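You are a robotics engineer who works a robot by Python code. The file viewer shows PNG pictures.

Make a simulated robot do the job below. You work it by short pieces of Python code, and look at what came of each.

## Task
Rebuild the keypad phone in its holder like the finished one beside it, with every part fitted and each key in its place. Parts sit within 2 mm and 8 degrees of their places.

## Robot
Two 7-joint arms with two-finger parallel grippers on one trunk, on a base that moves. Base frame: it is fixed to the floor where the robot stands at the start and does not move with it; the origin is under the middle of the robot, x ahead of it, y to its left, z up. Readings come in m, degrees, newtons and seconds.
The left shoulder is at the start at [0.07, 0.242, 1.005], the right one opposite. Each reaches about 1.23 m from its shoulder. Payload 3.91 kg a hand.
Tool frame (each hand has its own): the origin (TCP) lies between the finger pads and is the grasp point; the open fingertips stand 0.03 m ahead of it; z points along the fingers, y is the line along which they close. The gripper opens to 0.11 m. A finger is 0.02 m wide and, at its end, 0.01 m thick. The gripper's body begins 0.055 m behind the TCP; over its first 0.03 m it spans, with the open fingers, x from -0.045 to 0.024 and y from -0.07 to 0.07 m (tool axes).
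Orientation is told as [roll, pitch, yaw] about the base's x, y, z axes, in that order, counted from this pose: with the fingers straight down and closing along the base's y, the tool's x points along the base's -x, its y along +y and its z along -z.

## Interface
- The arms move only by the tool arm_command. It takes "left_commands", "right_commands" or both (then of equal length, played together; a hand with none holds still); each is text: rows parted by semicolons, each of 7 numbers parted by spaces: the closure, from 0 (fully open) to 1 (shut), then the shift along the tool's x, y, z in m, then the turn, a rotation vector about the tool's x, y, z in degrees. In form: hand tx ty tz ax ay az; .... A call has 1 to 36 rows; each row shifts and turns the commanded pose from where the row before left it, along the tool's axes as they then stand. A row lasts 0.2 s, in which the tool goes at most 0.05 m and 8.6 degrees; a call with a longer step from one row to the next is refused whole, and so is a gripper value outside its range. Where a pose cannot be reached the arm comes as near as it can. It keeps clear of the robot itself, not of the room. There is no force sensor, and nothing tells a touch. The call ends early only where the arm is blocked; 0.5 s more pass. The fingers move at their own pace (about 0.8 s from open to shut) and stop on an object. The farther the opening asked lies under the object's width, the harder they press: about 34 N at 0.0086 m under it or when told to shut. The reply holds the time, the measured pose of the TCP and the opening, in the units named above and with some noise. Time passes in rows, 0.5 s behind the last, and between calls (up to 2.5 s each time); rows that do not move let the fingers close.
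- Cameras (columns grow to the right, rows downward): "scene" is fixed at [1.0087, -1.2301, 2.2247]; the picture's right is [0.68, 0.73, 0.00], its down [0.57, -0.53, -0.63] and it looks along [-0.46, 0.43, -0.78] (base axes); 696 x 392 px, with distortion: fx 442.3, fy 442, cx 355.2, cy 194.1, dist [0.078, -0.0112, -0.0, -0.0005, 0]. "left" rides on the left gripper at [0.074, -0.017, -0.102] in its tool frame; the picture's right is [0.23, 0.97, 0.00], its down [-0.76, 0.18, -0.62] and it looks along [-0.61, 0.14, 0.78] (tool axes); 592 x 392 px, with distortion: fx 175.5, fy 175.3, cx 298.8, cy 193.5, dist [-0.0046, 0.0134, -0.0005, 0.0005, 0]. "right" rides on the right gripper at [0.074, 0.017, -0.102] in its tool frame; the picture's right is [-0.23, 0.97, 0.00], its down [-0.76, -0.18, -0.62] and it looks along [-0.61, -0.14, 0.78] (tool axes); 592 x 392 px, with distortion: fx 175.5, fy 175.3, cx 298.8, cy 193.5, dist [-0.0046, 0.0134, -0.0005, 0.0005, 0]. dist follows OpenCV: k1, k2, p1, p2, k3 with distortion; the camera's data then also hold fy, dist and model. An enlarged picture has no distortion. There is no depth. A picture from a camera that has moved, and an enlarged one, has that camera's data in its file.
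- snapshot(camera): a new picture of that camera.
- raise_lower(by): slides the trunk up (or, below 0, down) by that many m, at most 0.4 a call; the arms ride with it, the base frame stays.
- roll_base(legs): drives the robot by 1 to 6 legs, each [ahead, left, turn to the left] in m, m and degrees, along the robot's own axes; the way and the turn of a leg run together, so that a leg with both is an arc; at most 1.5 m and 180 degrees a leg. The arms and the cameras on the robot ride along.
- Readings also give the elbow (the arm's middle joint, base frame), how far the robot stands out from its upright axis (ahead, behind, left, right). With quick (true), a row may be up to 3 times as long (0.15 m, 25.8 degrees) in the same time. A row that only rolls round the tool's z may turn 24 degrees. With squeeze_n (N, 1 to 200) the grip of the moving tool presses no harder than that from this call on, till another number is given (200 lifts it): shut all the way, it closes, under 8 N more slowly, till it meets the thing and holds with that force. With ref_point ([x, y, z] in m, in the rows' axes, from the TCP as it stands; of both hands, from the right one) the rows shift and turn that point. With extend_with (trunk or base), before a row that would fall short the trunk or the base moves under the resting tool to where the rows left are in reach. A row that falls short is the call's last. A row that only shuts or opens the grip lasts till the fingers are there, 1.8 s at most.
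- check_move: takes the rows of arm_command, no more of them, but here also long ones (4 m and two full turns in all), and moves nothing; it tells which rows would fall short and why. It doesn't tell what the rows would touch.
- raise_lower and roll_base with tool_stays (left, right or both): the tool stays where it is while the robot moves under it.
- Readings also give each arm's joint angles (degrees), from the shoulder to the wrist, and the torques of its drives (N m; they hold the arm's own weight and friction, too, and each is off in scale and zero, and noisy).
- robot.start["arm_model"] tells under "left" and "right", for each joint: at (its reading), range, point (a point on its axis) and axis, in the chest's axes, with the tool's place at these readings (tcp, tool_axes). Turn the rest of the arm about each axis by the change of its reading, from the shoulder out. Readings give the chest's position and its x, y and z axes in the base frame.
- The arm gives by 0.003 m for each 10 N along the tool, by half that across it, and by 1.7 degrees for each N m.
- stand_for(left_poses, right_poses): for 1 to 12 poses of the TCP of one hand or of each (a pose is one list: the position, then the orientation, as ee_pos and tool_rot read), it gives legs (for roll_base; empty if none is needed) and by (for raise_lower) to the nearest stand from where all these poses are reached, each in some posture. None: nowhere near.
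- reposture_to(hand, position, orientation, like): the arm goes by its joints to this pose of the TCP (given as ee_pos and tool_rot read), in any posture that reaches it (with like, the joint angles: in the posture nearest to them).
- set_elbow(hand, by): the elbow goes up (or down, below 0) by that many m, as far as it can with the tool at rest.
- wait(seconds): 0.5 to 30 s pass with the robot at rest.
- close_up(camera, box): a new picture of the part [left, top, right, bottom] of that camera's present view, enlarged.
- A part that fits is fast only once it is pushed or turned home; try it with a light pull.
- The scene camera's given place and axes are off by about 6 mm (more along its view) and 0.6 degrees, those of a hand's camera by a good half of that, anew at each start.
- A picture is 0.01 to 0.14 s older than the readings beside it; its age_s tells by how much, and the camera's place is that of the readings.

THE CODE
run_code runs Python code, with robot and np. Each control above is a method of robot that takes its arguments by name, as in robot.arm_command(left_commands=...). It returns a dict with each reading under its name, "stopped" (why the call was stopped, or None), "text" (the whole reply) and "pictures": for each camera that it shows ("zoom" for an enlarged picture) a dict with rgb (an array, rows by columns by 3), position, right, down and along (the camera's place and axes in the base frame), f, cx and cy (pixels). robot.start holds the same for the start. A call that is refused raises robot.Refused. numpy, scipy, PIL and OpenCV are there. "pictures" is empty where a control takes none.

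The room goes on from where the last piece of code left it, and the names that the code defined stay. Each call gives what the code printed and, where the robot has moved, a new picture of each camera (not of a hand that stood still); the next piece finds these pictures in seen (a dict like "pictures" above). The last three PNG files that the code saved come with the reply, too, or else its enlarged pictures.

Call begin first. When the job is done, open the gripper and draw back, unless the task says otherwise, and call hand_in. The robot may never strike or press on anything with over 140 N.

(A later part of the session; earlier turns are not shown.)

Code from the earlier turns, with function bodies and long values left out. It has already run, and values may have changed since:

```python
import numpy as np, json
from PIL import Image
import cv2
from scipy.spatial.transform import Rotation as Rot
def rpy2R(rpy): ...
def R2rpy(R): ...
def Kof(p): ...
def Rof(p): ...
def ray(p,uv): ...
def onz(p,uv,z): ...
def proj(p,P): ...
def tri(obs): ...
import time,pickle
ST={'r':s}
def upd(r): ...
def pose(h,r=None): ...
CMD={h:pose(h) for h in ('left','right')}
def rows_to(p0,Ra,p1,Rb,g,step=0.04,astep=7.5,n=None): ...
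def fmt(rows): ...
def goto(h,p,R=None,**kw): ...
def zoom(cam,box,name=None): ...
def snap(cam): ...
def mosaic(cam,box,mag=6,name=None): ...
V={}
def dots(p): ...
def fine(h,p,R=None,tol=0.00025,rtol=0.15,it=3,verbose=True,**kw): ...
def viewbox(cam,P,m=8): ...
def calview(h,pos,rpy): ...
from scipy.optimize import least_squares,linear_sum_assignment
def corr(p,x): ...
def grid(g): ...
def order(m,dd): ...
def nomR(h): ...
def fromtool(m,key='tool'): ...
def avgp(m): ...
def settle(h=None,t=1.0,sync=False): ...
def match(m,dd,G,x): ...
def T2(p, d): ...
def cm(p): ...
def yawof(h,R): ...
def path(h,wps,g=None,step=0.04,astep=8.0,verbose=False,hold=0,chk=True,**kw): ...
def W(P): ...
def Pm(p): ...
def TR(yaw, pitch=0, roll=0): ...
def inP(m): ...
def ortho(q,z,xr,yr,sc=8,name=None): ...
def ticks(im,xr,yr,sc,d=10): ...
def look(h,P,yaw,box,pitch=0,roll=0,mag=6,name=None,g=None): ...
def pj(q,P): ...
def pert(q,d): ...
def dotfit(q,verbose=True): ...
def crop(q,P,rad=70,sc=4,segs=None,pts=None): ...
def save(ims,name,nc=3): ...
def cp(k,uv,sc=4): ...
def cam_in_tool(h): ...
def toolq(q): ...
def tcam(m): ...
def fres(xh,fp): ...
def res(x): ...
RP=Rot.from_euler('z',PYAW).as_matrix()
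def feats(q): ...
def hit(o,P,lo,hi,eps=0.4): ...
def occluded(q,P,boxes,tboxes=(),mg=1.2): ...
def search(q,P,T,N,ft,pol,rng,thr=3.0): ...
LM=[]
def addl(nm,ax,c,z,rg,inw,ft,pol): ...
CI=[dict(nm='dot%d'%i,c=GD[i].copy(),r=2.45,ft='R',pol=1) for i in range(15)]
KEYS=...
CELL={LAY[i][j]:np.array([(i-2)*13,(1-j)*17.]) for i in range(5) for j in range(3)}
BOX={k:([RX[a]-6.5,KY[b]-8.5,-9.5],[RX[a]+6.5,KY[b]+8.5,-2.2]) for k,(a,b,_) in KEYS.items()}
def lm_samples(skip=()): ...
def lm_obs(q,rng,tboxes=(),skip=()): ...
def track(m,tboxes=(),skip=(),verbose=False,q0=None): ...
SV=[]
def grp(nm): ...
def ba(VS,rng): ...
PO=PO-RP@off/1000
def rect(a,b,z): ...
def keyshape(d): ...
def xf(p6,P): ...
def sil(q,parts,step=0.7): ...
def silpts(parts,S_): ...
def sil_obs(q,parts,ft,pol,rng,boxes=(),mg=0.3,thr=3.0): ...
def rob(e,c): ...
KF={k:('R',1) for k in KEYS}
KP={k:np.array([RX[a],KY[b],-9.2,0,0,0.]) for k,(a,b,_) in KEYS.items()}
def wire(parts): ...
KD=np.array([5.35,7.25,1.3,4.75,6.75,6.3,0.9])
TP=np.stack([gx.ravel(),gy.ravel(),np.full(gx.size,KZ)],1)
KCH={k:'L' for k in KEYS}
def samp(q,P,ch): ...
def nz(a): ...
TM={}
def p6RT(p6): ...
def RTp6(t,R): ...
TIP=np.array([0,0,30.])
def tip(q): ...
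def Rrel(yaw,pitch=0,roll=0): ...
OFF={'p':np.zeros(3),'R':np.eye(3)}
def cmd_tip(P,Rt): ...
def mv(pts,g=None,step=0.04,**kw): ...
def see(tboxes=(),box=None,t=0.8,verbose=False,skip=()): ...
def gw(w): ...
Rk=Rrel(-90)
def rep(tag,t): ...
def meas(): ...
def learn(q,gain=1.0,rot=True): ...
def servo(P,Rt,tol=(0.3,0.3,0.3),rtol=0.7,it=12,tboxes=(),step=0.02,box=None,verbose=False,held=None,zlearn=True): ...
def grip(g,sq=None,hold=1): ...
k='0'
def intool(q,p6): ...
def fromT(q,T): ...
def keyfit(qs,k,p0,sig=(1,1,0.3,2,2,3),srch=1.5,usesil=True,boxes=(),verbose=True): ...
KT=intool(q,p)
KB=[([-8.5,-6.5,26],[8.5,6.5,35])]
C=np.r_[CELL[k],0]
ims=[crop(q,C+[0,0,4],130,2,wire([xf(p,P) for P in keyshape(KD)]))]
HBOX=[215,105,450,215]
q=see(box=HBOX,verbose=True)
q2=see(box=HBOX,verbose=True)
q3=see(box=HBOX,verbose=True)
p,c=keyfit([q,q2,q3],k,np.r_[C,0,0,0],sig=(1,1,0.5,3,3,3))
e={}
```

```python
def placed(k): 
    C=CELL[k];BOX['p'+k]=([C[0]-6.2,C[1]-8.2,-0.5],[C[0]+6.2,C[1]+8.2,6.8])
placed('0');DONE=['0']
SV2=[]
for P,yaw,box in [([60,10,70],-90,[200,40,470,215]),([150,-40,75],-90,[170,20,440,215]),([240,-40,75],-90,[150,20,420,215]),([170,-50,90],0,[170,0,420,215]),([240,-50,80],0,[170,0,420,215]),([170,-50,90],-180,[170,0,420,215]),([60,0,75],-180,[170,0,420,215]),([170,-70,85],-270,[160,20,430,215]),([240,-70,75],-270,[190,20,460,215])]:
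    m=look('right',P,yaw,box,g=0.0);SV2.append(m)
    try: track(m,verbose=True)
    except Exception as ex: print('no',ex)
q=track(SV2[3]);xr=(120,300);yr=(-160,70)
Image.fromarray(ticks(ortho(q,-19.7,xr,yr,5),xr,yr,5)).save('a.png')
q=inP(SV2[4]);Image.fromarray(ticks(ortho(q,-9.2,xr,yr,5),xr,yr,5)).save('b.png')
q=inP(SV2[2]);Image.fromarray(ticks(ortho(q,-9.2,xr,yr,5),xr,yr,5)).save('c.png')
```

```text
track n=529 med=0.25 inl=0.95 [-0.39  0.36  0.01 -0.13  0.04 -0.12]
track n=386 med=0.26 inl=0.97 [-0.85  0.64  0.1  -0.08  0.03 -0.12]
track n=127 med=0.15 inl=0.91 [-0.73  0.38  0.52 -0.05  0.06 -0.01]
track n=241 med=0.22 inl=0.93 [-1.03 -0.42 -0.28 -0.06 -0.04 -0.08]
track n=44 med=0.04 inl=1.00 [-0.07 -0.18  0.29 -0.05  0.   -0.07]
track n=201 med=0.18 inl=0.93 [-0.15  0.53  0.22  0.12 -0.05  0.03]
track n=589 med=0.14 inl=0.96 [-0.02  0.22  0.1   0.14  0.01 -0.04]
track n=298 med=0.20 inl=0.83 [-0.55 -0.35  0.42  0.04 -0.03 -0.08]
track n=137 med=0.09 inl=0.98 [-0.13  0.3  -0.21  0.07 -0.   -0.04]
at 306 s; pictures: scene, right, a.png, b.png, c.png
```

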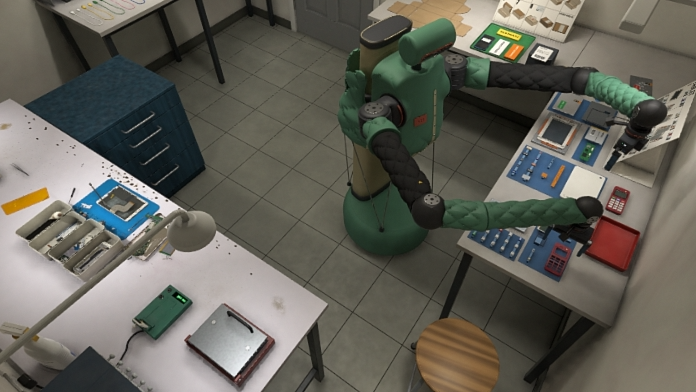

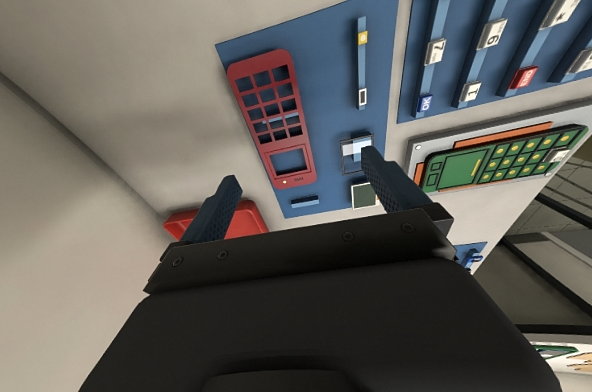

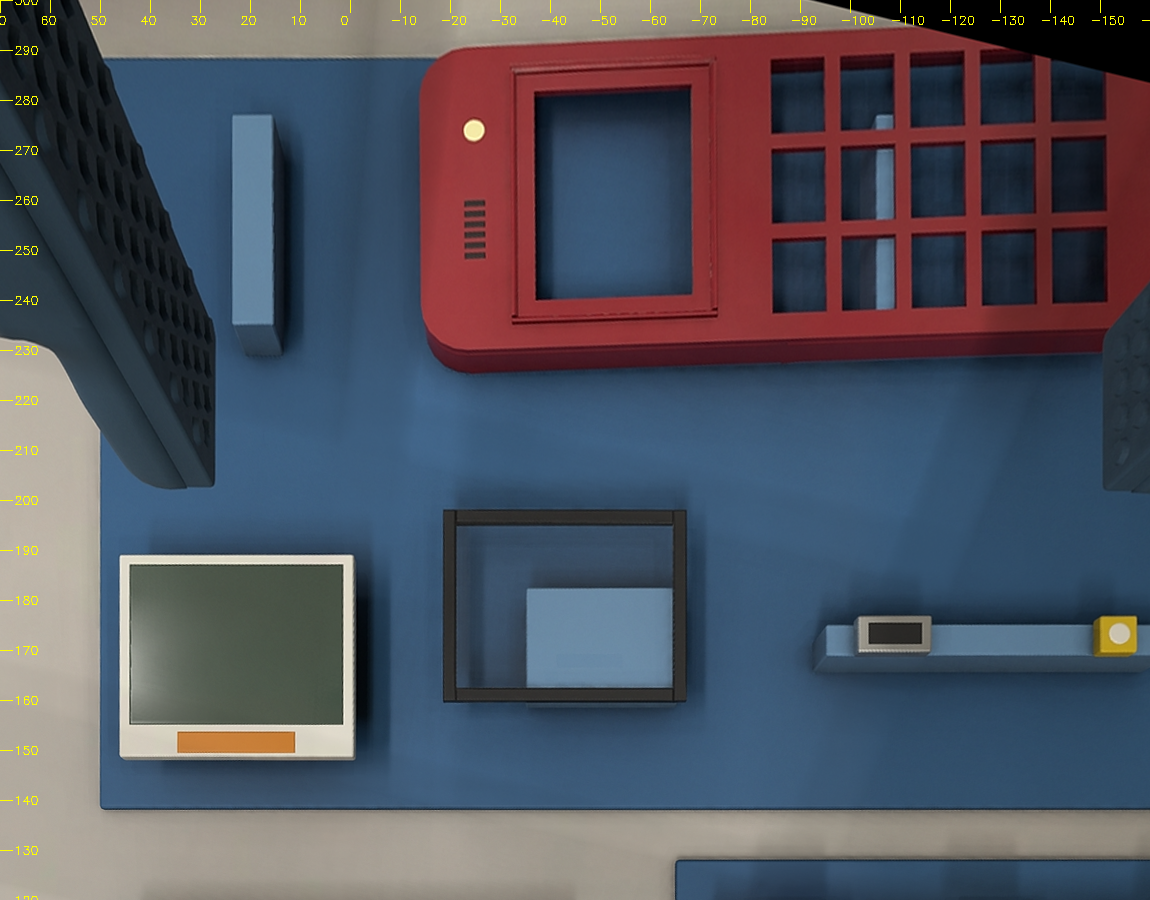

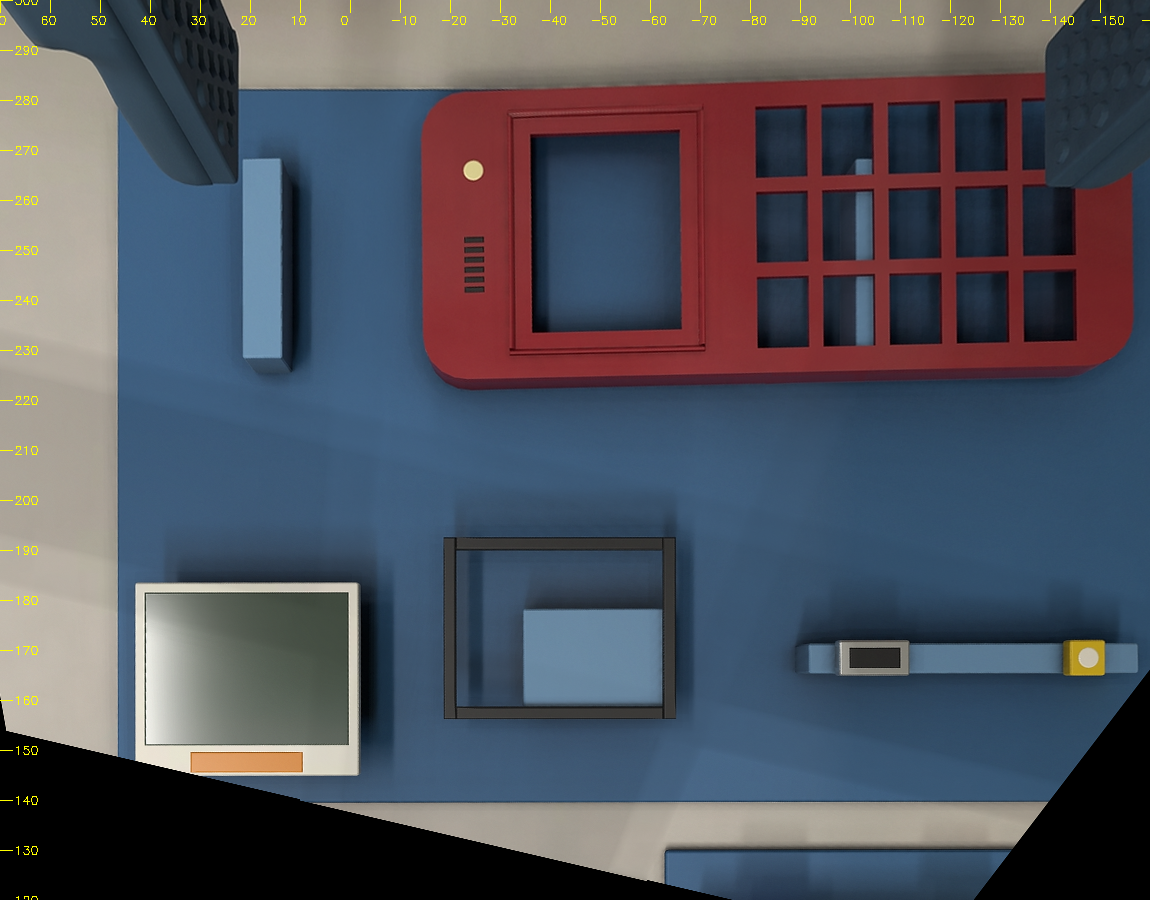

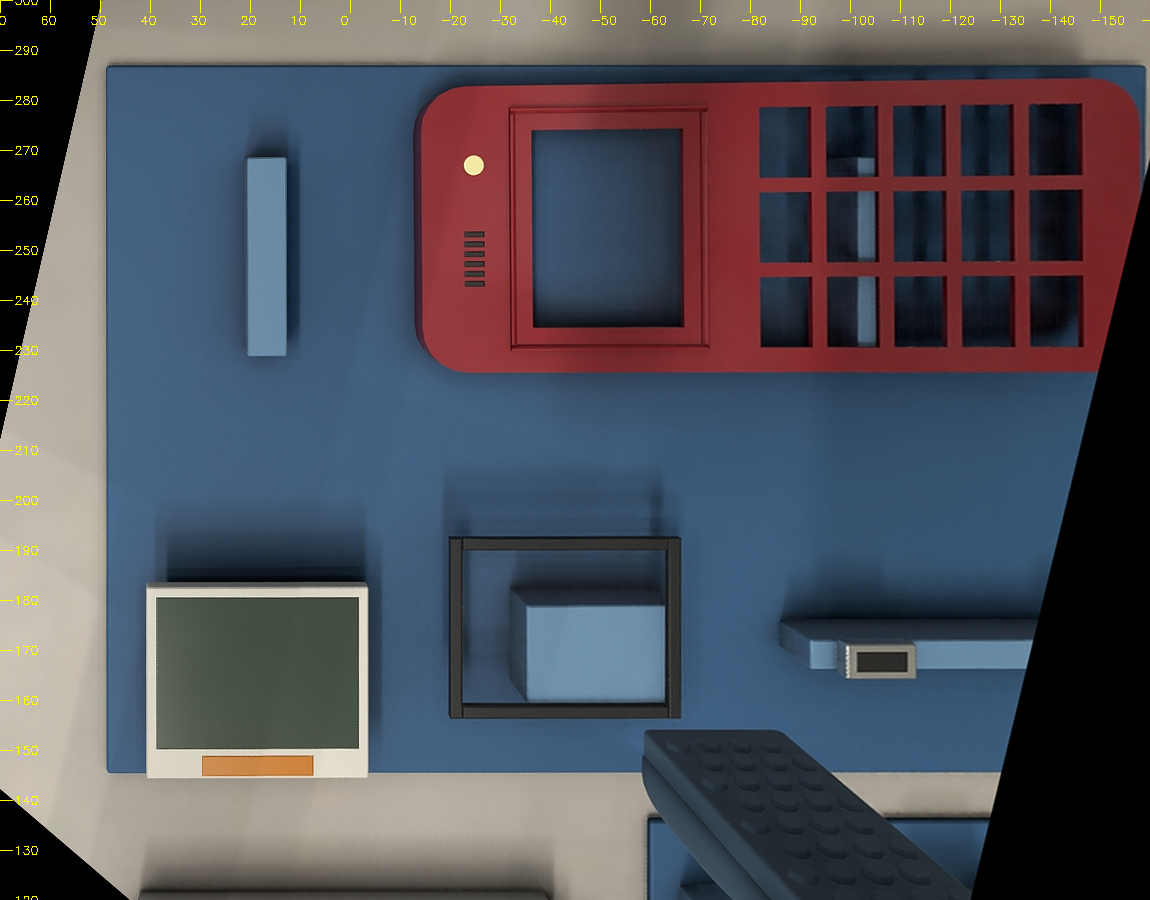

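```python
addl('mat2-x',1,138.2,-19.7,[(-160,47)],1,'R',-1);addl('mat2+x',1,288.4,-19.7,[(-160,47)],-1,'R',-1)
addl('mat2+y',0,49.9,-19.7,[(141,286)],-1,'R',-1);addl('mat2-y',0,-167,-19.7,[(141,286)],1,'R',-1)
addl('railB+y',0,20.9,-9.2,[(230,267)],-1,'L',1);addl('railB-y',0,13.2,-9.2,[(230,267)],1,'L',1)
addl('railB+x',1,268.4,-9.2,[(14.5,19.5)],-1,'L',1);addl('railB-x',1,228.7,-9.2,[(14.5,19.5)],1,'L',1)
addl('railS+x',1,171.4,-9.2,[(-156,-93)],-1,'L',1);addl('railS-x',1,165.7,-9.2,[(-156,-93)],1,'L',1)
addl('pcb+x',1,95.7,-0.2,[(-17,17)],-1,'G',1);addl('pcb-x',1,-39.7,-0.2,[(-17,17)],1,'G',1)
addl('pcb+y',0,26.7,-0.2,[(36,86)],-1,'G',1);addl('pcb-y',0,-26.7,-0.2,[(36,86)],1,'G',1)
BOX['lcd']=([144,-4,-10],[185,44,-4.5]);BOX['lens']=([155,-67,-20],[194,-17,-6.5]);BOX['cover']=([222,-160,-20],[286,-12,0])
BOX['ear']=([163.5,-113,-9.5],[173.5,-96,-5]);BOX['led']=([163.5,-152,-9.5],[173.5,-141,-5])
BOX['body']=([-40.5,-27.4,-9],[96.5,27.4,-1.0]);BOX['walls']=([-33,-26,-1],[-32,26,1.7])
q=inP(V['d']);print(onz(q,(1203,658),-19.7),onz(inP(V['f']),(78,538),-19.7))
for l in LM:
    if l['nm']=='mat2-y': l['c']=onz(inP(V['f']),(78,538),-19.7)[1]
VS2=[V['a'],V['c'],V['g'],V['d'],V['e'],V['f'],SV[2],SV[4],SV[6]]+SV2
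BOX['0']=([-47.5,-93.5,-9.5],[-34.5,-76.5,-2.2])
t=time.time()
for rng in(8,3): off=ba(VS2,rng)
del BOX['0']
print(time.time()-t)
print([(l['nm'],round(float(l['c']),2),round(float(l['z']),2)) for l in LM]);print(CI[0],CI[15:])
QS2=[track(m,verbose=True) for m in VS2]
```

```text
[ 138.2183 -170.7077  -19.7   ] [ 139.484  -169.2093  -19.7   ]
rms 0.3225889811336132 mean offset [-0.1993 -0.0635 -0.1901]
rms 0.31439201174910825 mean offset [-0.2049 -0.0678 -0.1845]
120.30419921875
[('mat-x', -57.93, -19.93), ('mat+x', 128.07, -19.93), ('mat+y', -64.94, -19.93), ('mat-y', -181.13, -19.93), ('rail0-1', -44.82, -9.12), ('rail0+1', -37.24, -9.12), ('rail0e', -71.07, -9.12), ('rail1-1', -6.86, -9.12), ('rail1+1', 0.81, -9.12), ('rail1e', -71.11, -9.12), ('rail2-1', 31.09, -9.12), ('rail2+1', 38.84, -9.12), ('rail2e', -71.13, -9.12), ('rail3-1', 69.12, -9.12), ('rail3+1', 76.76, -9.12), ('rail3e', -71.1, -9.12), ('rail4-1', 107.1, -9.12), ('rail4+1', 114.73, -9.12), ('rail4e', -71.1, -9.12), ('or_y-1', -35.47, -5.88), ('or_a-1', -12.99, -5.88), ('or_b-1', 69.1, -5.88), ('or_c-1', -16.5, -5.88), ('or_d-1', -16.53, -5.88), ('gs_x-1', 41.41, 0.02), ('or_y+1', 35.34, -5.88), ('or_a+1', -13.01, -5.88), ('or_b+1', 69.11, -5.88), ('or_c+1', 16.39, -5.88), ('or_d+1', 16.39, -5.88), ('gs_x+1', 43.61, 0.02), ('or_bot', -48.33, -5.88), ('or_top', 104.46, -5.88), ('mat2-x', 137.92, -19.9), ('mat2+x', 287.99, -19.9), ('mat2+y', 49.9, -19.9), ('mat2-y', -170.09, -19.9), ('railB+y', 20.78, -9.11), ('railB-y', 13.0, -9.11), ('railB+x', 267.65, -9.11), ('railB-x', 227.99, -9.11), ('railS+x', 170.79, -9.11), ('railS-x', 165.05, -9.11), ('pcb+x', 95.51, 0.04), ('pcb-x', -39.31, 0.04), ('pcb+y', 26.56, 0.04), ('pcb-y', -26.62, 0.04)]
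{'nm': 'dot0', 'c': array([-26.,  17.,   0.]), 'r': np.float64(2.4330333778467024), 'ft': 'R', 'pol': 1} [{'nm': 'screw', 'c': array([-50.4132, -37.3255,  -7.9903]), 'r': np.float64(2.3043215512082202), 'ft': 'L', 'pol': 1}, {'nm': 'screw', 'c': array([-50.4195,  37.4429,  -7.9903]), 'r': np.float64(2.3043215512082202), 'ft': 'L', 'pol': 1}, {'nm': 'screw', 'c': array([106.3426, -37.3737,  -7.9903]), 'r': np.float64(2.3043215512082202), 'ft': 'L', 'pol': 1}, {'nm': 'screw', 'c': array([106.3101,  37.3535,  -7.9903]), 'r': np.float64(2.3043215512082202), 'ft': 'L', 'pol': 1}]
track n=1107 med=0.19 inl=0.97 [-0.61  0.21  1.04 -0.02 -0.11 -0.06]
track n=822 med=0.19 inl=0.98 [ 0.28 -0.57  0.29  0.29  0.1  -0.03]
track n=826 med=0.19 inl=0.96 [-0.1   0.08 -0.39  0.03  0.03 -0.07]
track n=543 med=0.18 inl=0.99 [ 0.08 -0.8  -0.72  0.14  0.14 -0.04]
track n=769 med=0.10 inl=0.95 [-0.02  0.25 -0.5  -0.09  0.14 -0.07]
track n=551 med=0.11 inl=0.95 [-0.7   0.15 -0.28 -0.08  0.03 -0.08]
track n=791 med=0.18 inl=0.97 [ 0.15 -0.56 -0.53 -0.02  0.11 -0.07]
track n=771 med=0.21 inl=0.97 [-0.25 -0.42 -0.61  0.09 -0.11 -0.07]
track n=874 med=0.30 inl=0.94 [-0.5   0.44 -0.63 -0.04 -0.18 -0.13]
track n=702 med=0.17 inl=0.97 [-0.32  0.01  0.02 -0.03  0.07 -0.14]
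track n=678 med=0.15 inl=0.97 [-0.47  0.38 -0.32 -0.02  0.18 -0.14]
track n=360 med=0.18 inl=0.98 [-0.19  0.21  0.69  0.06  0.14 -0.03]
track n=547 med=0.14 inl=0.95 [-0.77 -0.24 -0.57 -0.1   0.04 -0.08]
track n=278 med=0.21 inl=0.95 [-0.55 -0.12 -0.65 -0.09 -0.06 -0.05]
track n=507 med=0.27 inl=0.98 [ 0.76  0.57 -0.32  0.11  0.17  0.02]
track n=767 med=0.18 inl=0.99 [ 0.39 -0.   -0.39  0.2   0.16 -0.06]
track n=569 med=0.18 inl=0.95 [-0.72 -0.48  0.6   0.02 -0.06 -0.14]
track n=341 med=0.19 inl=0.90 [ 0.01 -0.08  0.09  0.09 -0.01 -0.08]
at 306 s; pictures: none, as the robot has not moved
```

```python
PO=PO-RP@off/1000
PBOX=[205,60,425,205]
HELD={}
def curP():
    pc,Rc=CMD['right'];Rc=RP.T@Rc;return Pm(pc)+Rc@TIP-OFF['p'],OFF['R'].T@Rc
def travel(P,Rt,z=30,g=None):
    p,R=curP();P=np.array(P,float);pts=[]
    if p[2]<z-1: pts.append(([p[0],p[1],z],R,0.015))
    pts.append(([P[0],P[1],max(z,P[2])],Rt,0.03))
    if P[2]<z: pts.append((P,Rt,0.012))
    mv(pts,g=g)
def pick_key(k,h=3.0):
    Rt=Rrel(-270 if KEYS[k][2] else -90);K=KP[k].copy();K[2]=-9.15
    travel(K[:3]+[0,0,14],Rt,g=gw(18))
    q=servo(K[:3]+[0,0,12],Rt,tol=(1,1,1),box=PBOX)
    p,c=keyfit(q,k,K,sig=(1,1,0.02,0.2,0.2,3));assert c>0.9 and np.abs(p[:2]-K[:2]).max()<0.6
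    q=servo(K[:3]+[0,0,h],Rt,tol=(0.35,0.6,0.25),box=PBOX,step=0.004)
    z0=tip(q)[0][2];w=grip(1.0,5);q=see(t=0.8,box=PBOX);w=ST['r']['right_width']
    p,c=keyfit(q,k,K,sig=(1,1,0.02,1,1,3));KT=intool(q,p);print(' gripped w',w,'tip z',round(z0,2),round(tip(q)[0][2],2),'in tool',KT[0])
    im=crop(q,K[:3]+[0,0,4],90,2)
    assert 0.0083<w<0.0098 and c>0.85
    del BOX[k]
    mv([(K[:3]+[0,0,8],Rt,0.003),(K[:3]+[0,0,25],Rt,0.01)])
    q=see(KB,box=PBOX);p,c=keyfit(q,k,fromT(q,KT),sig=(1,1,0.02,1,1,3));K2=intool(q,p);print(' lifted, in tool',K2[0],ST['r']['right_width'])
    HELD.update(k=k,KT=K2,im=im)
    assert c>0.85 and np.abs(K2[0]-KT[0]).max()<0.3
def hover_key(z=3.0,tol=(0.3,0.3,0.5)):
    k=HELD['k'];KT=HELD['KT'];C=np.r_[CELL[k],0];Rk=Rrel(-90)
    travel(C+[0,0,20],Rk)
    q=servo(C+[0,0,9],Rk,tol=(0.7,0.7,0.8),held=KT[0],tboxes=KB,box=HBOX)
    p,c=keyfit(q,k,fromT(q,KT),sig=(1,1,0.02,1,1,3));K2=intool(q,p);assert c>0.85 and np.abs(K2[0]-KT[0]).max()<0.3 and np.abs(p[3:]).max()<3,(K2,p)
    HELD['KT']=KT=K2
    q=servo(C+[0,0,z],Rk,tol=tol,held=KT[0],tboxes=KB,step=0.003,box=HBOX);assert q['ok']
    return q
def release_key():
    k=HELD['k'];C=np.r_[CELL[k],0];Rk=Rrel(-90)
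    grip(gw(15));settle(t=0.5);p_,_=curP()
    mv([(p_+[0,0,6],Rk,0.003),(p_+[0,0,20],Rk,0.01)]);placed(k);q=see(box=HBOX)
    p,c=keyfit(q,k,np.r_[C,0,0,0],sig=(1,1,0.5,3,3,3));DONE.append(k)
    im=crop(q,C+[0,0,4],90,2)
    ok=c>0.9 and np.abs(p[:3]-C).max()<0.6 and np.abs(p[3:]).max()<2.5
    print(k,'SEATED' if ok else 'CHECK');return ok,im
def place_key():
    q=hover_key();k=HELD['k'];KT=HELD['KT'];C=np.r_[CELL[k],0];Rk=Rrel(-90)
    q=servo(C+[0,0,0.5],Rk,tol=(0.55,0.55,0.5),held=KT[0],tboxes=KB,step=0.001,it=5,box=HBOX)
    p,c=keyfit(q,k,fromT(q,KT),sig=(1,1,0.02,1,1,3));assert np.abs(p[:2]-C[:2]).max()<0.7 and np.abs(p[3:]).max()<4
    return release_key()
ims=[]
mv([([200,-70,60],Rrel(-270)),([100,-70,60],Rrel(-90))])
for k in('*','#'):
    print('==',k);t=time.time();pick_key(k);ok,im=place_key();ims+=[HELD['im'],im];save(ims,'a.png',4);print(time.time()-t)
    if not ok: break
```

```text
== *
 servo 1 err [ 0.11  0.24 -0.73] [ 0.03 -0.42  0.1 ] fit n=408 med=0.40 inl=0.83 d [-0.1  0.2  0.5]
 key * [  35.03 -122.95   -9.15    0.08   -0.07   -0.06] ncc [0.987]
 servo 1 err [0.28 0.13 0.04] [ 0.07 -0.06  0.12] fit n=385 med=0.38 inl=0.77 d [ 0.2 -0.3  0.7]
 key * [  35.19 -122.55   -9.15    0.01   -0.14    0.29] ncc [0.952]
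 gripped w 0.0089 tip z -6.11 -5.72 in tool [ 0.1115 -0.0887 33.4288]
 key * [  34.6  -122.69   12.67    0.15   -0.28    0.34] ncc [0.965]
 lifted, in tool [ 0.1174 -0.0826 33.4296] 0.0089
 servo 1 err [ 0.11 -0.13 -0.22] [-0.06 -0.39  0.18] fit n=357 med=0.30 inl=0.75 d [-0.3  0.4 -0.6]
 key * [-25.92  16.88   8.78   0.03  -0.19   0.32] ncc [0.962]
 servo 3 err [0.28 0.19 0.39] [-0.06 -0.38  0.17] fit n=344 med=0.33 inl=0.74 d [-0.7  0.3 -0.1]
 servo 1 err [0.21 0.34 0.3 ] [-0.01 -0.38  0.16] fit n=349 med=0.44 inl=0.77 d [-0.1  0.3  0.7]
 key * [-25.79  17.35   0.8    0.09  -0.09   0.23] ncc [0.959]
 key * [-26.12  17.43  -0.16   0.18  -0.66   0.32] ncc [0.993]
* SEATED
127.76968431472778
== #
 servo 0 err [ 0.07 -0.73 -0.42] [ 0.09 -0.26  0.17] fit n=272 med=0.20 inl=0.93 d [ 0.5  0.  -0.6]
 key # [ 111.16 -160.98   -9.15    0.17   -0.06   -0.12] ncc [0.967]
 servo 5 err [ 0.23 -0.49  0.05] [ 0.04 -0.27  0.17] fit n=249 med=0.22 inl=0.94 d [0.6 0.1 0.2]
 key # [ 111.2  -160.92   -9.15    0.42    0.14   -0.07] ncc [0.959]
 gripped w 0.0084 tip z -6.1 -5.81 in tool [ 0.5496  0.0308 33.3371]
 key # [ 111.04 -160.8    13.28    0.45    0.21   -0.02] ncc [0.97]
 lifted, in tool [ 0.5615  0.0263 33.3373] 0.0084
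 servo 2 err [0.05 0.57 0.06] [-0.29 -0.27  0.19] fit n=446 med=0.38 inl=0.86 d [0.7 0.3 0.5]
 key # [-25.98 -16.42   9.06   0.48   0.24  -0.05] ncc [0.966]
 servo 11 err [0.03 0.27 0.69] [-0.31 -0.22  0.17] fit n=436 med=0.40 inl=0.85 d [-0.3 -0.3  0.1]
Traceback (most recent call last):
  File "code35", line 52, in <module>
    print('==',k);t=time.time();pick_key(k);ok,im=place_key();ims+=[HELD['im'],im];save(ims,'a.png',4);print(time.time()-t)
                                                  ~~~~~~~~~^^
  File "code35", line 45, in place_key
    q=hover_key();k=HELD['k'];KT=HELD['KT'];C=np.r_[CELL[k],0];Rk=Rrel(-90)
  File "code35", line 34, in hover_key
    q=servo(C+[0,0,z],Rk,tol=tol,held=KT[0],tboxes=KB,step=0.003,box=HBOX);assert q['ok']
                                                                                  ~^^^^^^
AssertionError
at 378 s; pictures: scene, right, a.png
```

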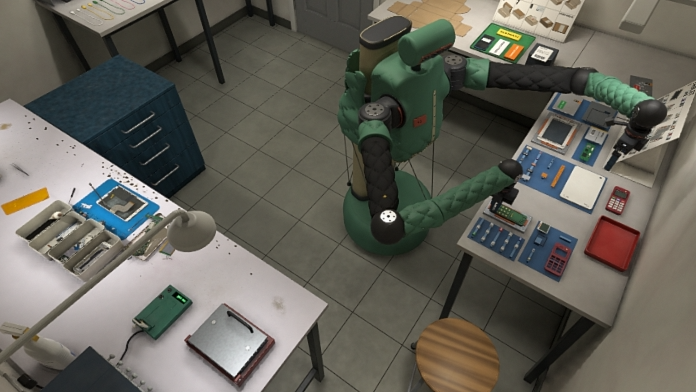

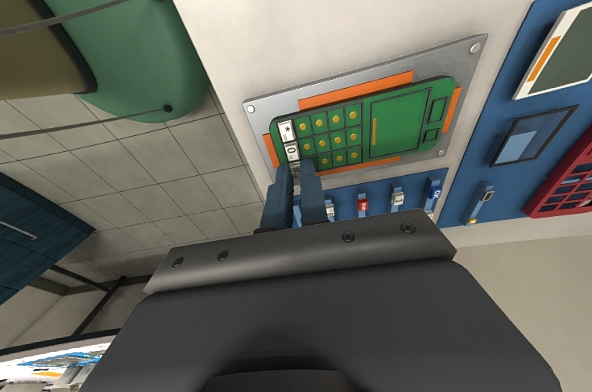

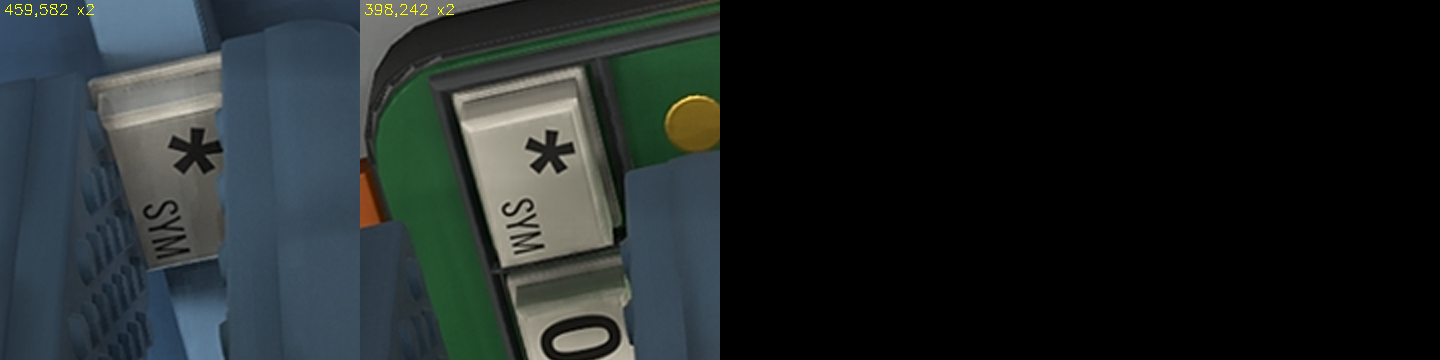

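```python
q=see(KB,box=HBOX,verbose=True);print(tip(q)[0],OFF)
p,c=keyfit(q,'#',fromT(q,HELD['KT']),sig=(1,1,0.02,1,1,3))
def resim(q,name,sc=12):
    im=q['rgb'].copy()
    for id_,P,uv,n,N in q['O']:
        e=((pj(q,P)-uv)*n).sum(1)
        for u,nn,ee in zip(uv,n,e): cv2.line(im,tuple(np.round(u).astype(int)),tuple(np.round(u-nn*ee*sc).astype(int)),(255,0,255),1,cv2.LINE_AA)
    Image.fromarray(im).save(name)
resim(q,'a.png')
```

```text
track n=435 med=0.41 inl=0.84 [-0.32 -0.29  0.07 -0.1   0.1  -0.05]
[-25.9861 -17.2891   6.971 ] {'p': array([-0.5467,  0.1285,  0.0536]), 'R': array([[ 1.    , -0.0027, -0.0085],
       [ 0.0027,  1.    , -0.    ],
       [ 0.0085,  0.    ,  1.    ]])}
 key # [-25.97 -16.74   3.63   0.44   0.25  -0.02] ncc [0.963]
at 379 s; pictures: scene, a.png
```

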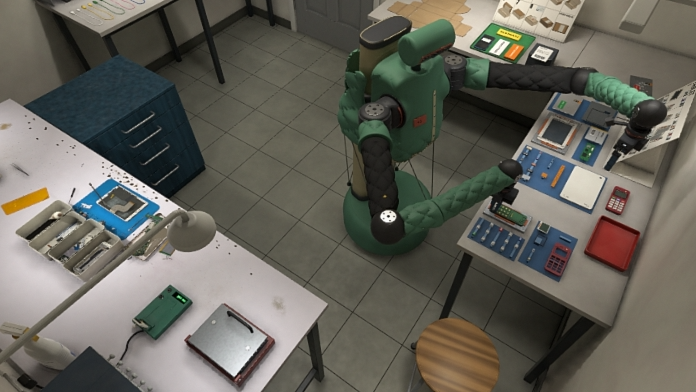

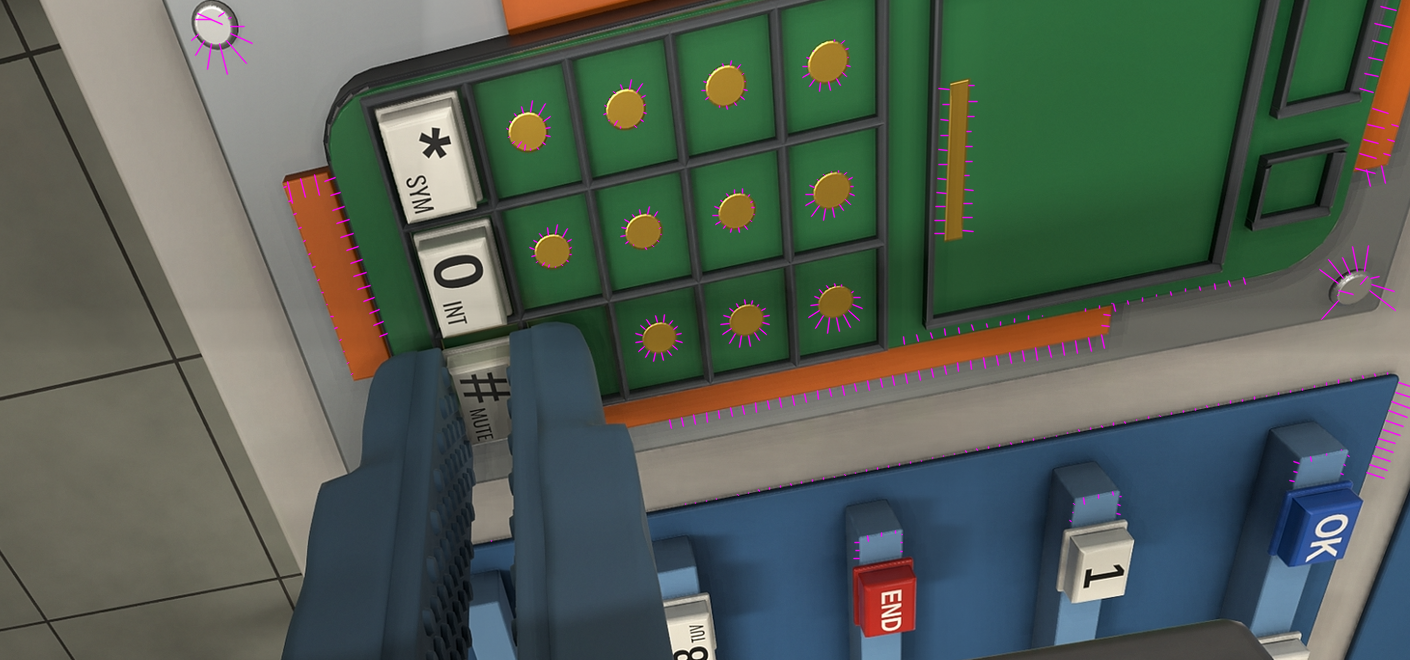

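```python
HBOX=[215,85,450,210]
def lower_key():
    k=HELD['k'];KT=HELD['KT'];C=np.r_[CELL[k],0];Rk=Rrel(-90)
    q=servo(C+[0,0,0.5],Rk,tol=(0.5,0.5,0.55),held=KT[0],tboxes=KB,step=0.001,it=6,box=HBOX)
    p,c=keyfit(q,k,fromT(q,KT),sig=(1,1,0.02,1,1,3));assert np.abs(p[:2]-C[:2]).max()<0.7 and np.abs(p[3:]).max()<4
    return release_key()
def place_key():
    hover_key(3.2,(0.4,0.4,0.8));return lower_key()
ok,im=lower_key();ims+=[HELD['im'],im];save(ims,'a.png',4)
assert ok
for k in('4','5','6'):
    print('==',k);t=time.time();pick_key(k);ok,im=place_key();ims+=[HELD['im'],im];save(ims,'a.png',4);print(time.time()-t)
    if not ok: break
```

```text
servo 2 err [ 0.21  0.43 -0.31] [-0.38 -0.08  0.04] fit n=469 med=0.38 inl=0.86 d [0.4 0.5 0.6]
 key # [-25.8  -16.57   0.19   0.49   0.51  -0.14] ncc [0.962]
 key # [-25.69 -16.69  -0.11   0.59  -0.01   0.15] ncc [0.986]
# SEATED
== 4
 servo 1 err [ 0.26  0.09 -0.44] [-0.02 -0.64  0.17] fit n=281 med=0.24 inl=0.91 d [0.5 0.2 0.4]
 key 4 [  -2.93 -160.95   -9.15    0.09   -0.08    0.04] ncc [0.974]
 servo 0 err [-0.3   0.17 -0.1 ] [ 0.09 -0.59  0.13] fit n=254 med=0.24 inl=0.85 d [1.1 0.6 0.2]
 key 4 [  -3.28 -160.7    -9.15    0.09   -0.07    0.31] ncc [0.973]
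 gripped w 0.0089 tip z -6.25 -6.45 in tool [ 0.2077 -0.0785 32.6977]
 key 4 [  -3.4  -161.56   13.02    0.2    -0.17    0.39] ncc [0.983]
 lifted, in tool [ 0.2233 -0.0636 32.6979] 0.0089
 servo 1 err [ 0.6  -0.32 -0.14] [ 0.16 -0.49  0.22] fit n=320 med=0.17 inl=0.84 d [-0.6  0.6 -0.1]
 key 4 [ 0.56 16.68  8.86  0.3  -0.01  0.33] ncc [0.98]
 servo 1 err [-0.09 -0.31  0.09] [ 0.15 -0.51  0.24] fit n=314 med=0.18 inl=0.82 d [-0.5 -0.   0.4]
 servo 0 err [ 0.43 -0.13 -0.43] [ 0.14 -0.54  0.27] fit n=297 med=0.34 inl=0.76 d [-1.3  0.6 -1. ]
 key 4 [ 0.41 16.88  0.07  0.34  0.1   0.32] ncc [0.978]
 key 4 [ 0.11 16.63 -0.03  0.28  0.11  0.09] ncc [0.994]
4 SEATED
116.45819354057312
== 5
 servo 1 err [ 0.28  0.35 -0.41] [ 0.27 -0.19  0.14] fit n=363 med=0.24 inl=0.86 d [1.  0.  0.2]
 key 5 [  73.13 -160.99   -9.15    0.07   -0.06   -0.18] ncc [0.989]
 servo 3 err [ 0.06  0.01 -0.18] [ 0.2  -0.19  0.14] fit n=348 med=0.24 inl=0.87 d [ 0.4  0.3 -0.9]
 key 5 [  73.19 -160.91   -9.15   -0.08    0.07    0.47] ncc [0.973]
 gripped w 0.0084 tip z -6.33 -5.92 in tool [ 0.2668 -0.0065 33.2253]
 key 5 [  73.33 -161.31   12.76    0.03    0.05    0.43] ncc [0.98]
 lifted, in tool [ 0.2707 -0.0027 33.2255] 0.0084
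 servo 0 err [ 0.11 -0.68 -0.57] [-0.46 -0.31  0.13] fit n=436 med=0.47 inl=0.66 d [0.1 0.5 0.5]
Traceback (most recent call last):
  File "code37", line 13, in <module>
    print('==',k);t=time.time();pick_key(k);ok,im=place_key();ims+=[HELD['im'],im];save(ims,'a.png',4);print(time.time()-t)
                                                  ~~~~~~~~~^^
  File "code37", line 9, in place_key
    hover_key(3.2,(0.4,0.4,0.8));return lower_key()
    ~~~~~~~~~^^^^^^^^^^^^^^^^^^^
  File "code35", line 31, in hover_key
    q=servo(C+[0,0,9],Rk,tol=(0.7,0.7,0.8),held=KT[0],tboxes=KB,box=HBOX)
  File "code30", line 13, in servo
    if q['fit'][0]<60 or q['fit'][2]<0.7: raise RuntimeError('bad tracking %s'%(q['fit'],))
                                          ^^^^^^^^^^^^^^^^^^^^^^^^^^^^^^^^^^^^^^^^^^^^^^^^^
RuntimeError: bad tracking (436, 0.46797403318474845, 0.6559633027522935)
at 429 s; pictures: scene, right, a.png
```

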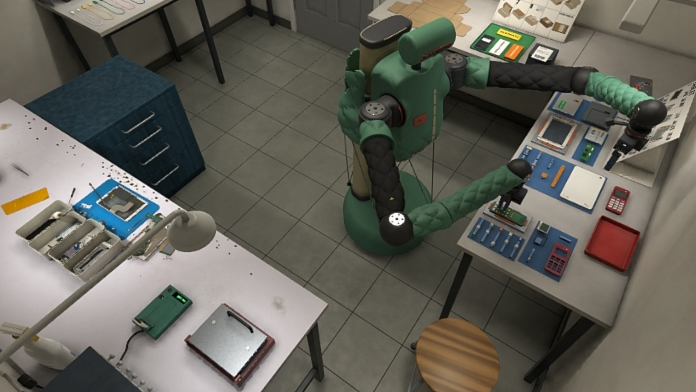

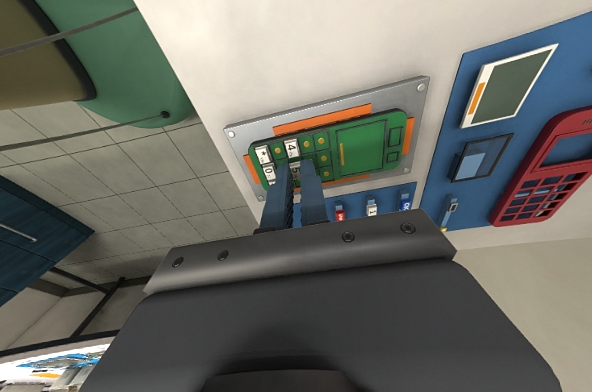

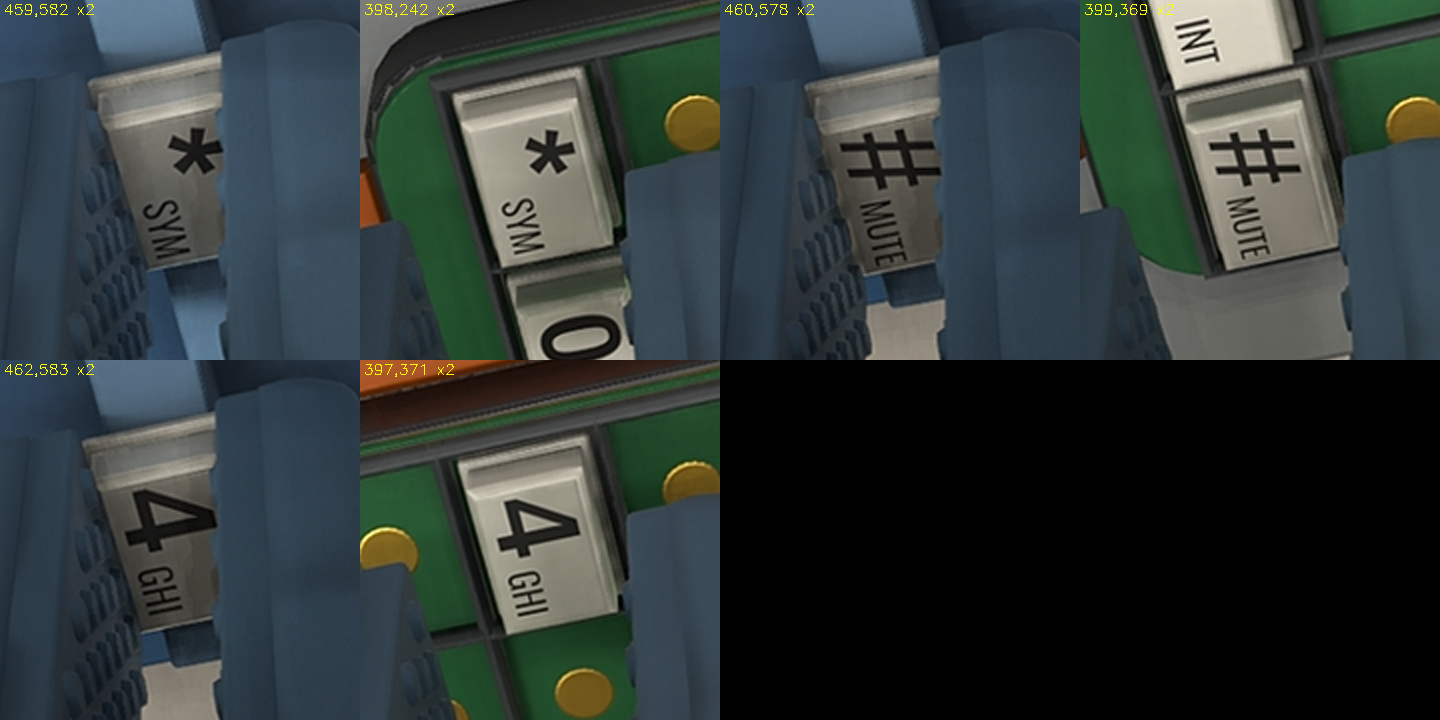

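```python
q=see(KB,box=[215,75,460,215],verbose=True);resim(q,'a.png')
def resl(q):
    e={}
    for id_,P,uv,n,N in q['O']:
        nm=LM[id_[1]]['nm'] if id_[0]=='l' else CI[id_[1]]['nm']+str(id_[1]);e[nm]=(len(P),round(float(np.median(((pj(q,P)-uv)*n).sum(1))),2))
    print(e)
resl(q)
```

```text
track n=449 med=0.46 inl=0.69 [ 0.46  0.7   1.02 -0.3   0.18 -0.19]
{'mat+x': (7, 2.42), 'mat+y': (51, 0.14), 'or_y-1': (23, -0.18), 'or_b-1': (2, 0.79), 'or_c-1': (3, -1.16), 'or_d-1': (3, -0.07), 'gs_x-1': (11, 0.66), 'or_y+1': (41, 2.0), 'or_a+1': (3, -1.9), 'or_b+1': (3, 1.71), 'or_c+1': (3, 1.73), 'or_d+1': (3, 0.59), 'gs_x+1': (11, 0.56), 'or_bot': (16, -0.4), 'or_top': (16, 1.43), 'mat2-x': (59, -0.06), 'pcb+x': (16, -0.89), 'pcb-x': (16, 1.19), 'pcb+y': (26, -0.4), 'pcb-y': (19, 0.19), 'dot33': (16, 0.31), 'dot99': (16, 0.24), 'dot1212': (16, 0.26), 'dot1313': (16, 0.4), 'dot1414': (12, -0.03), 'screw16': (16, -0.02), 'screw17': (13, 1.89), 'screw18': (12, 0.74)}
at 430 s; pictures: scene, a.png
```

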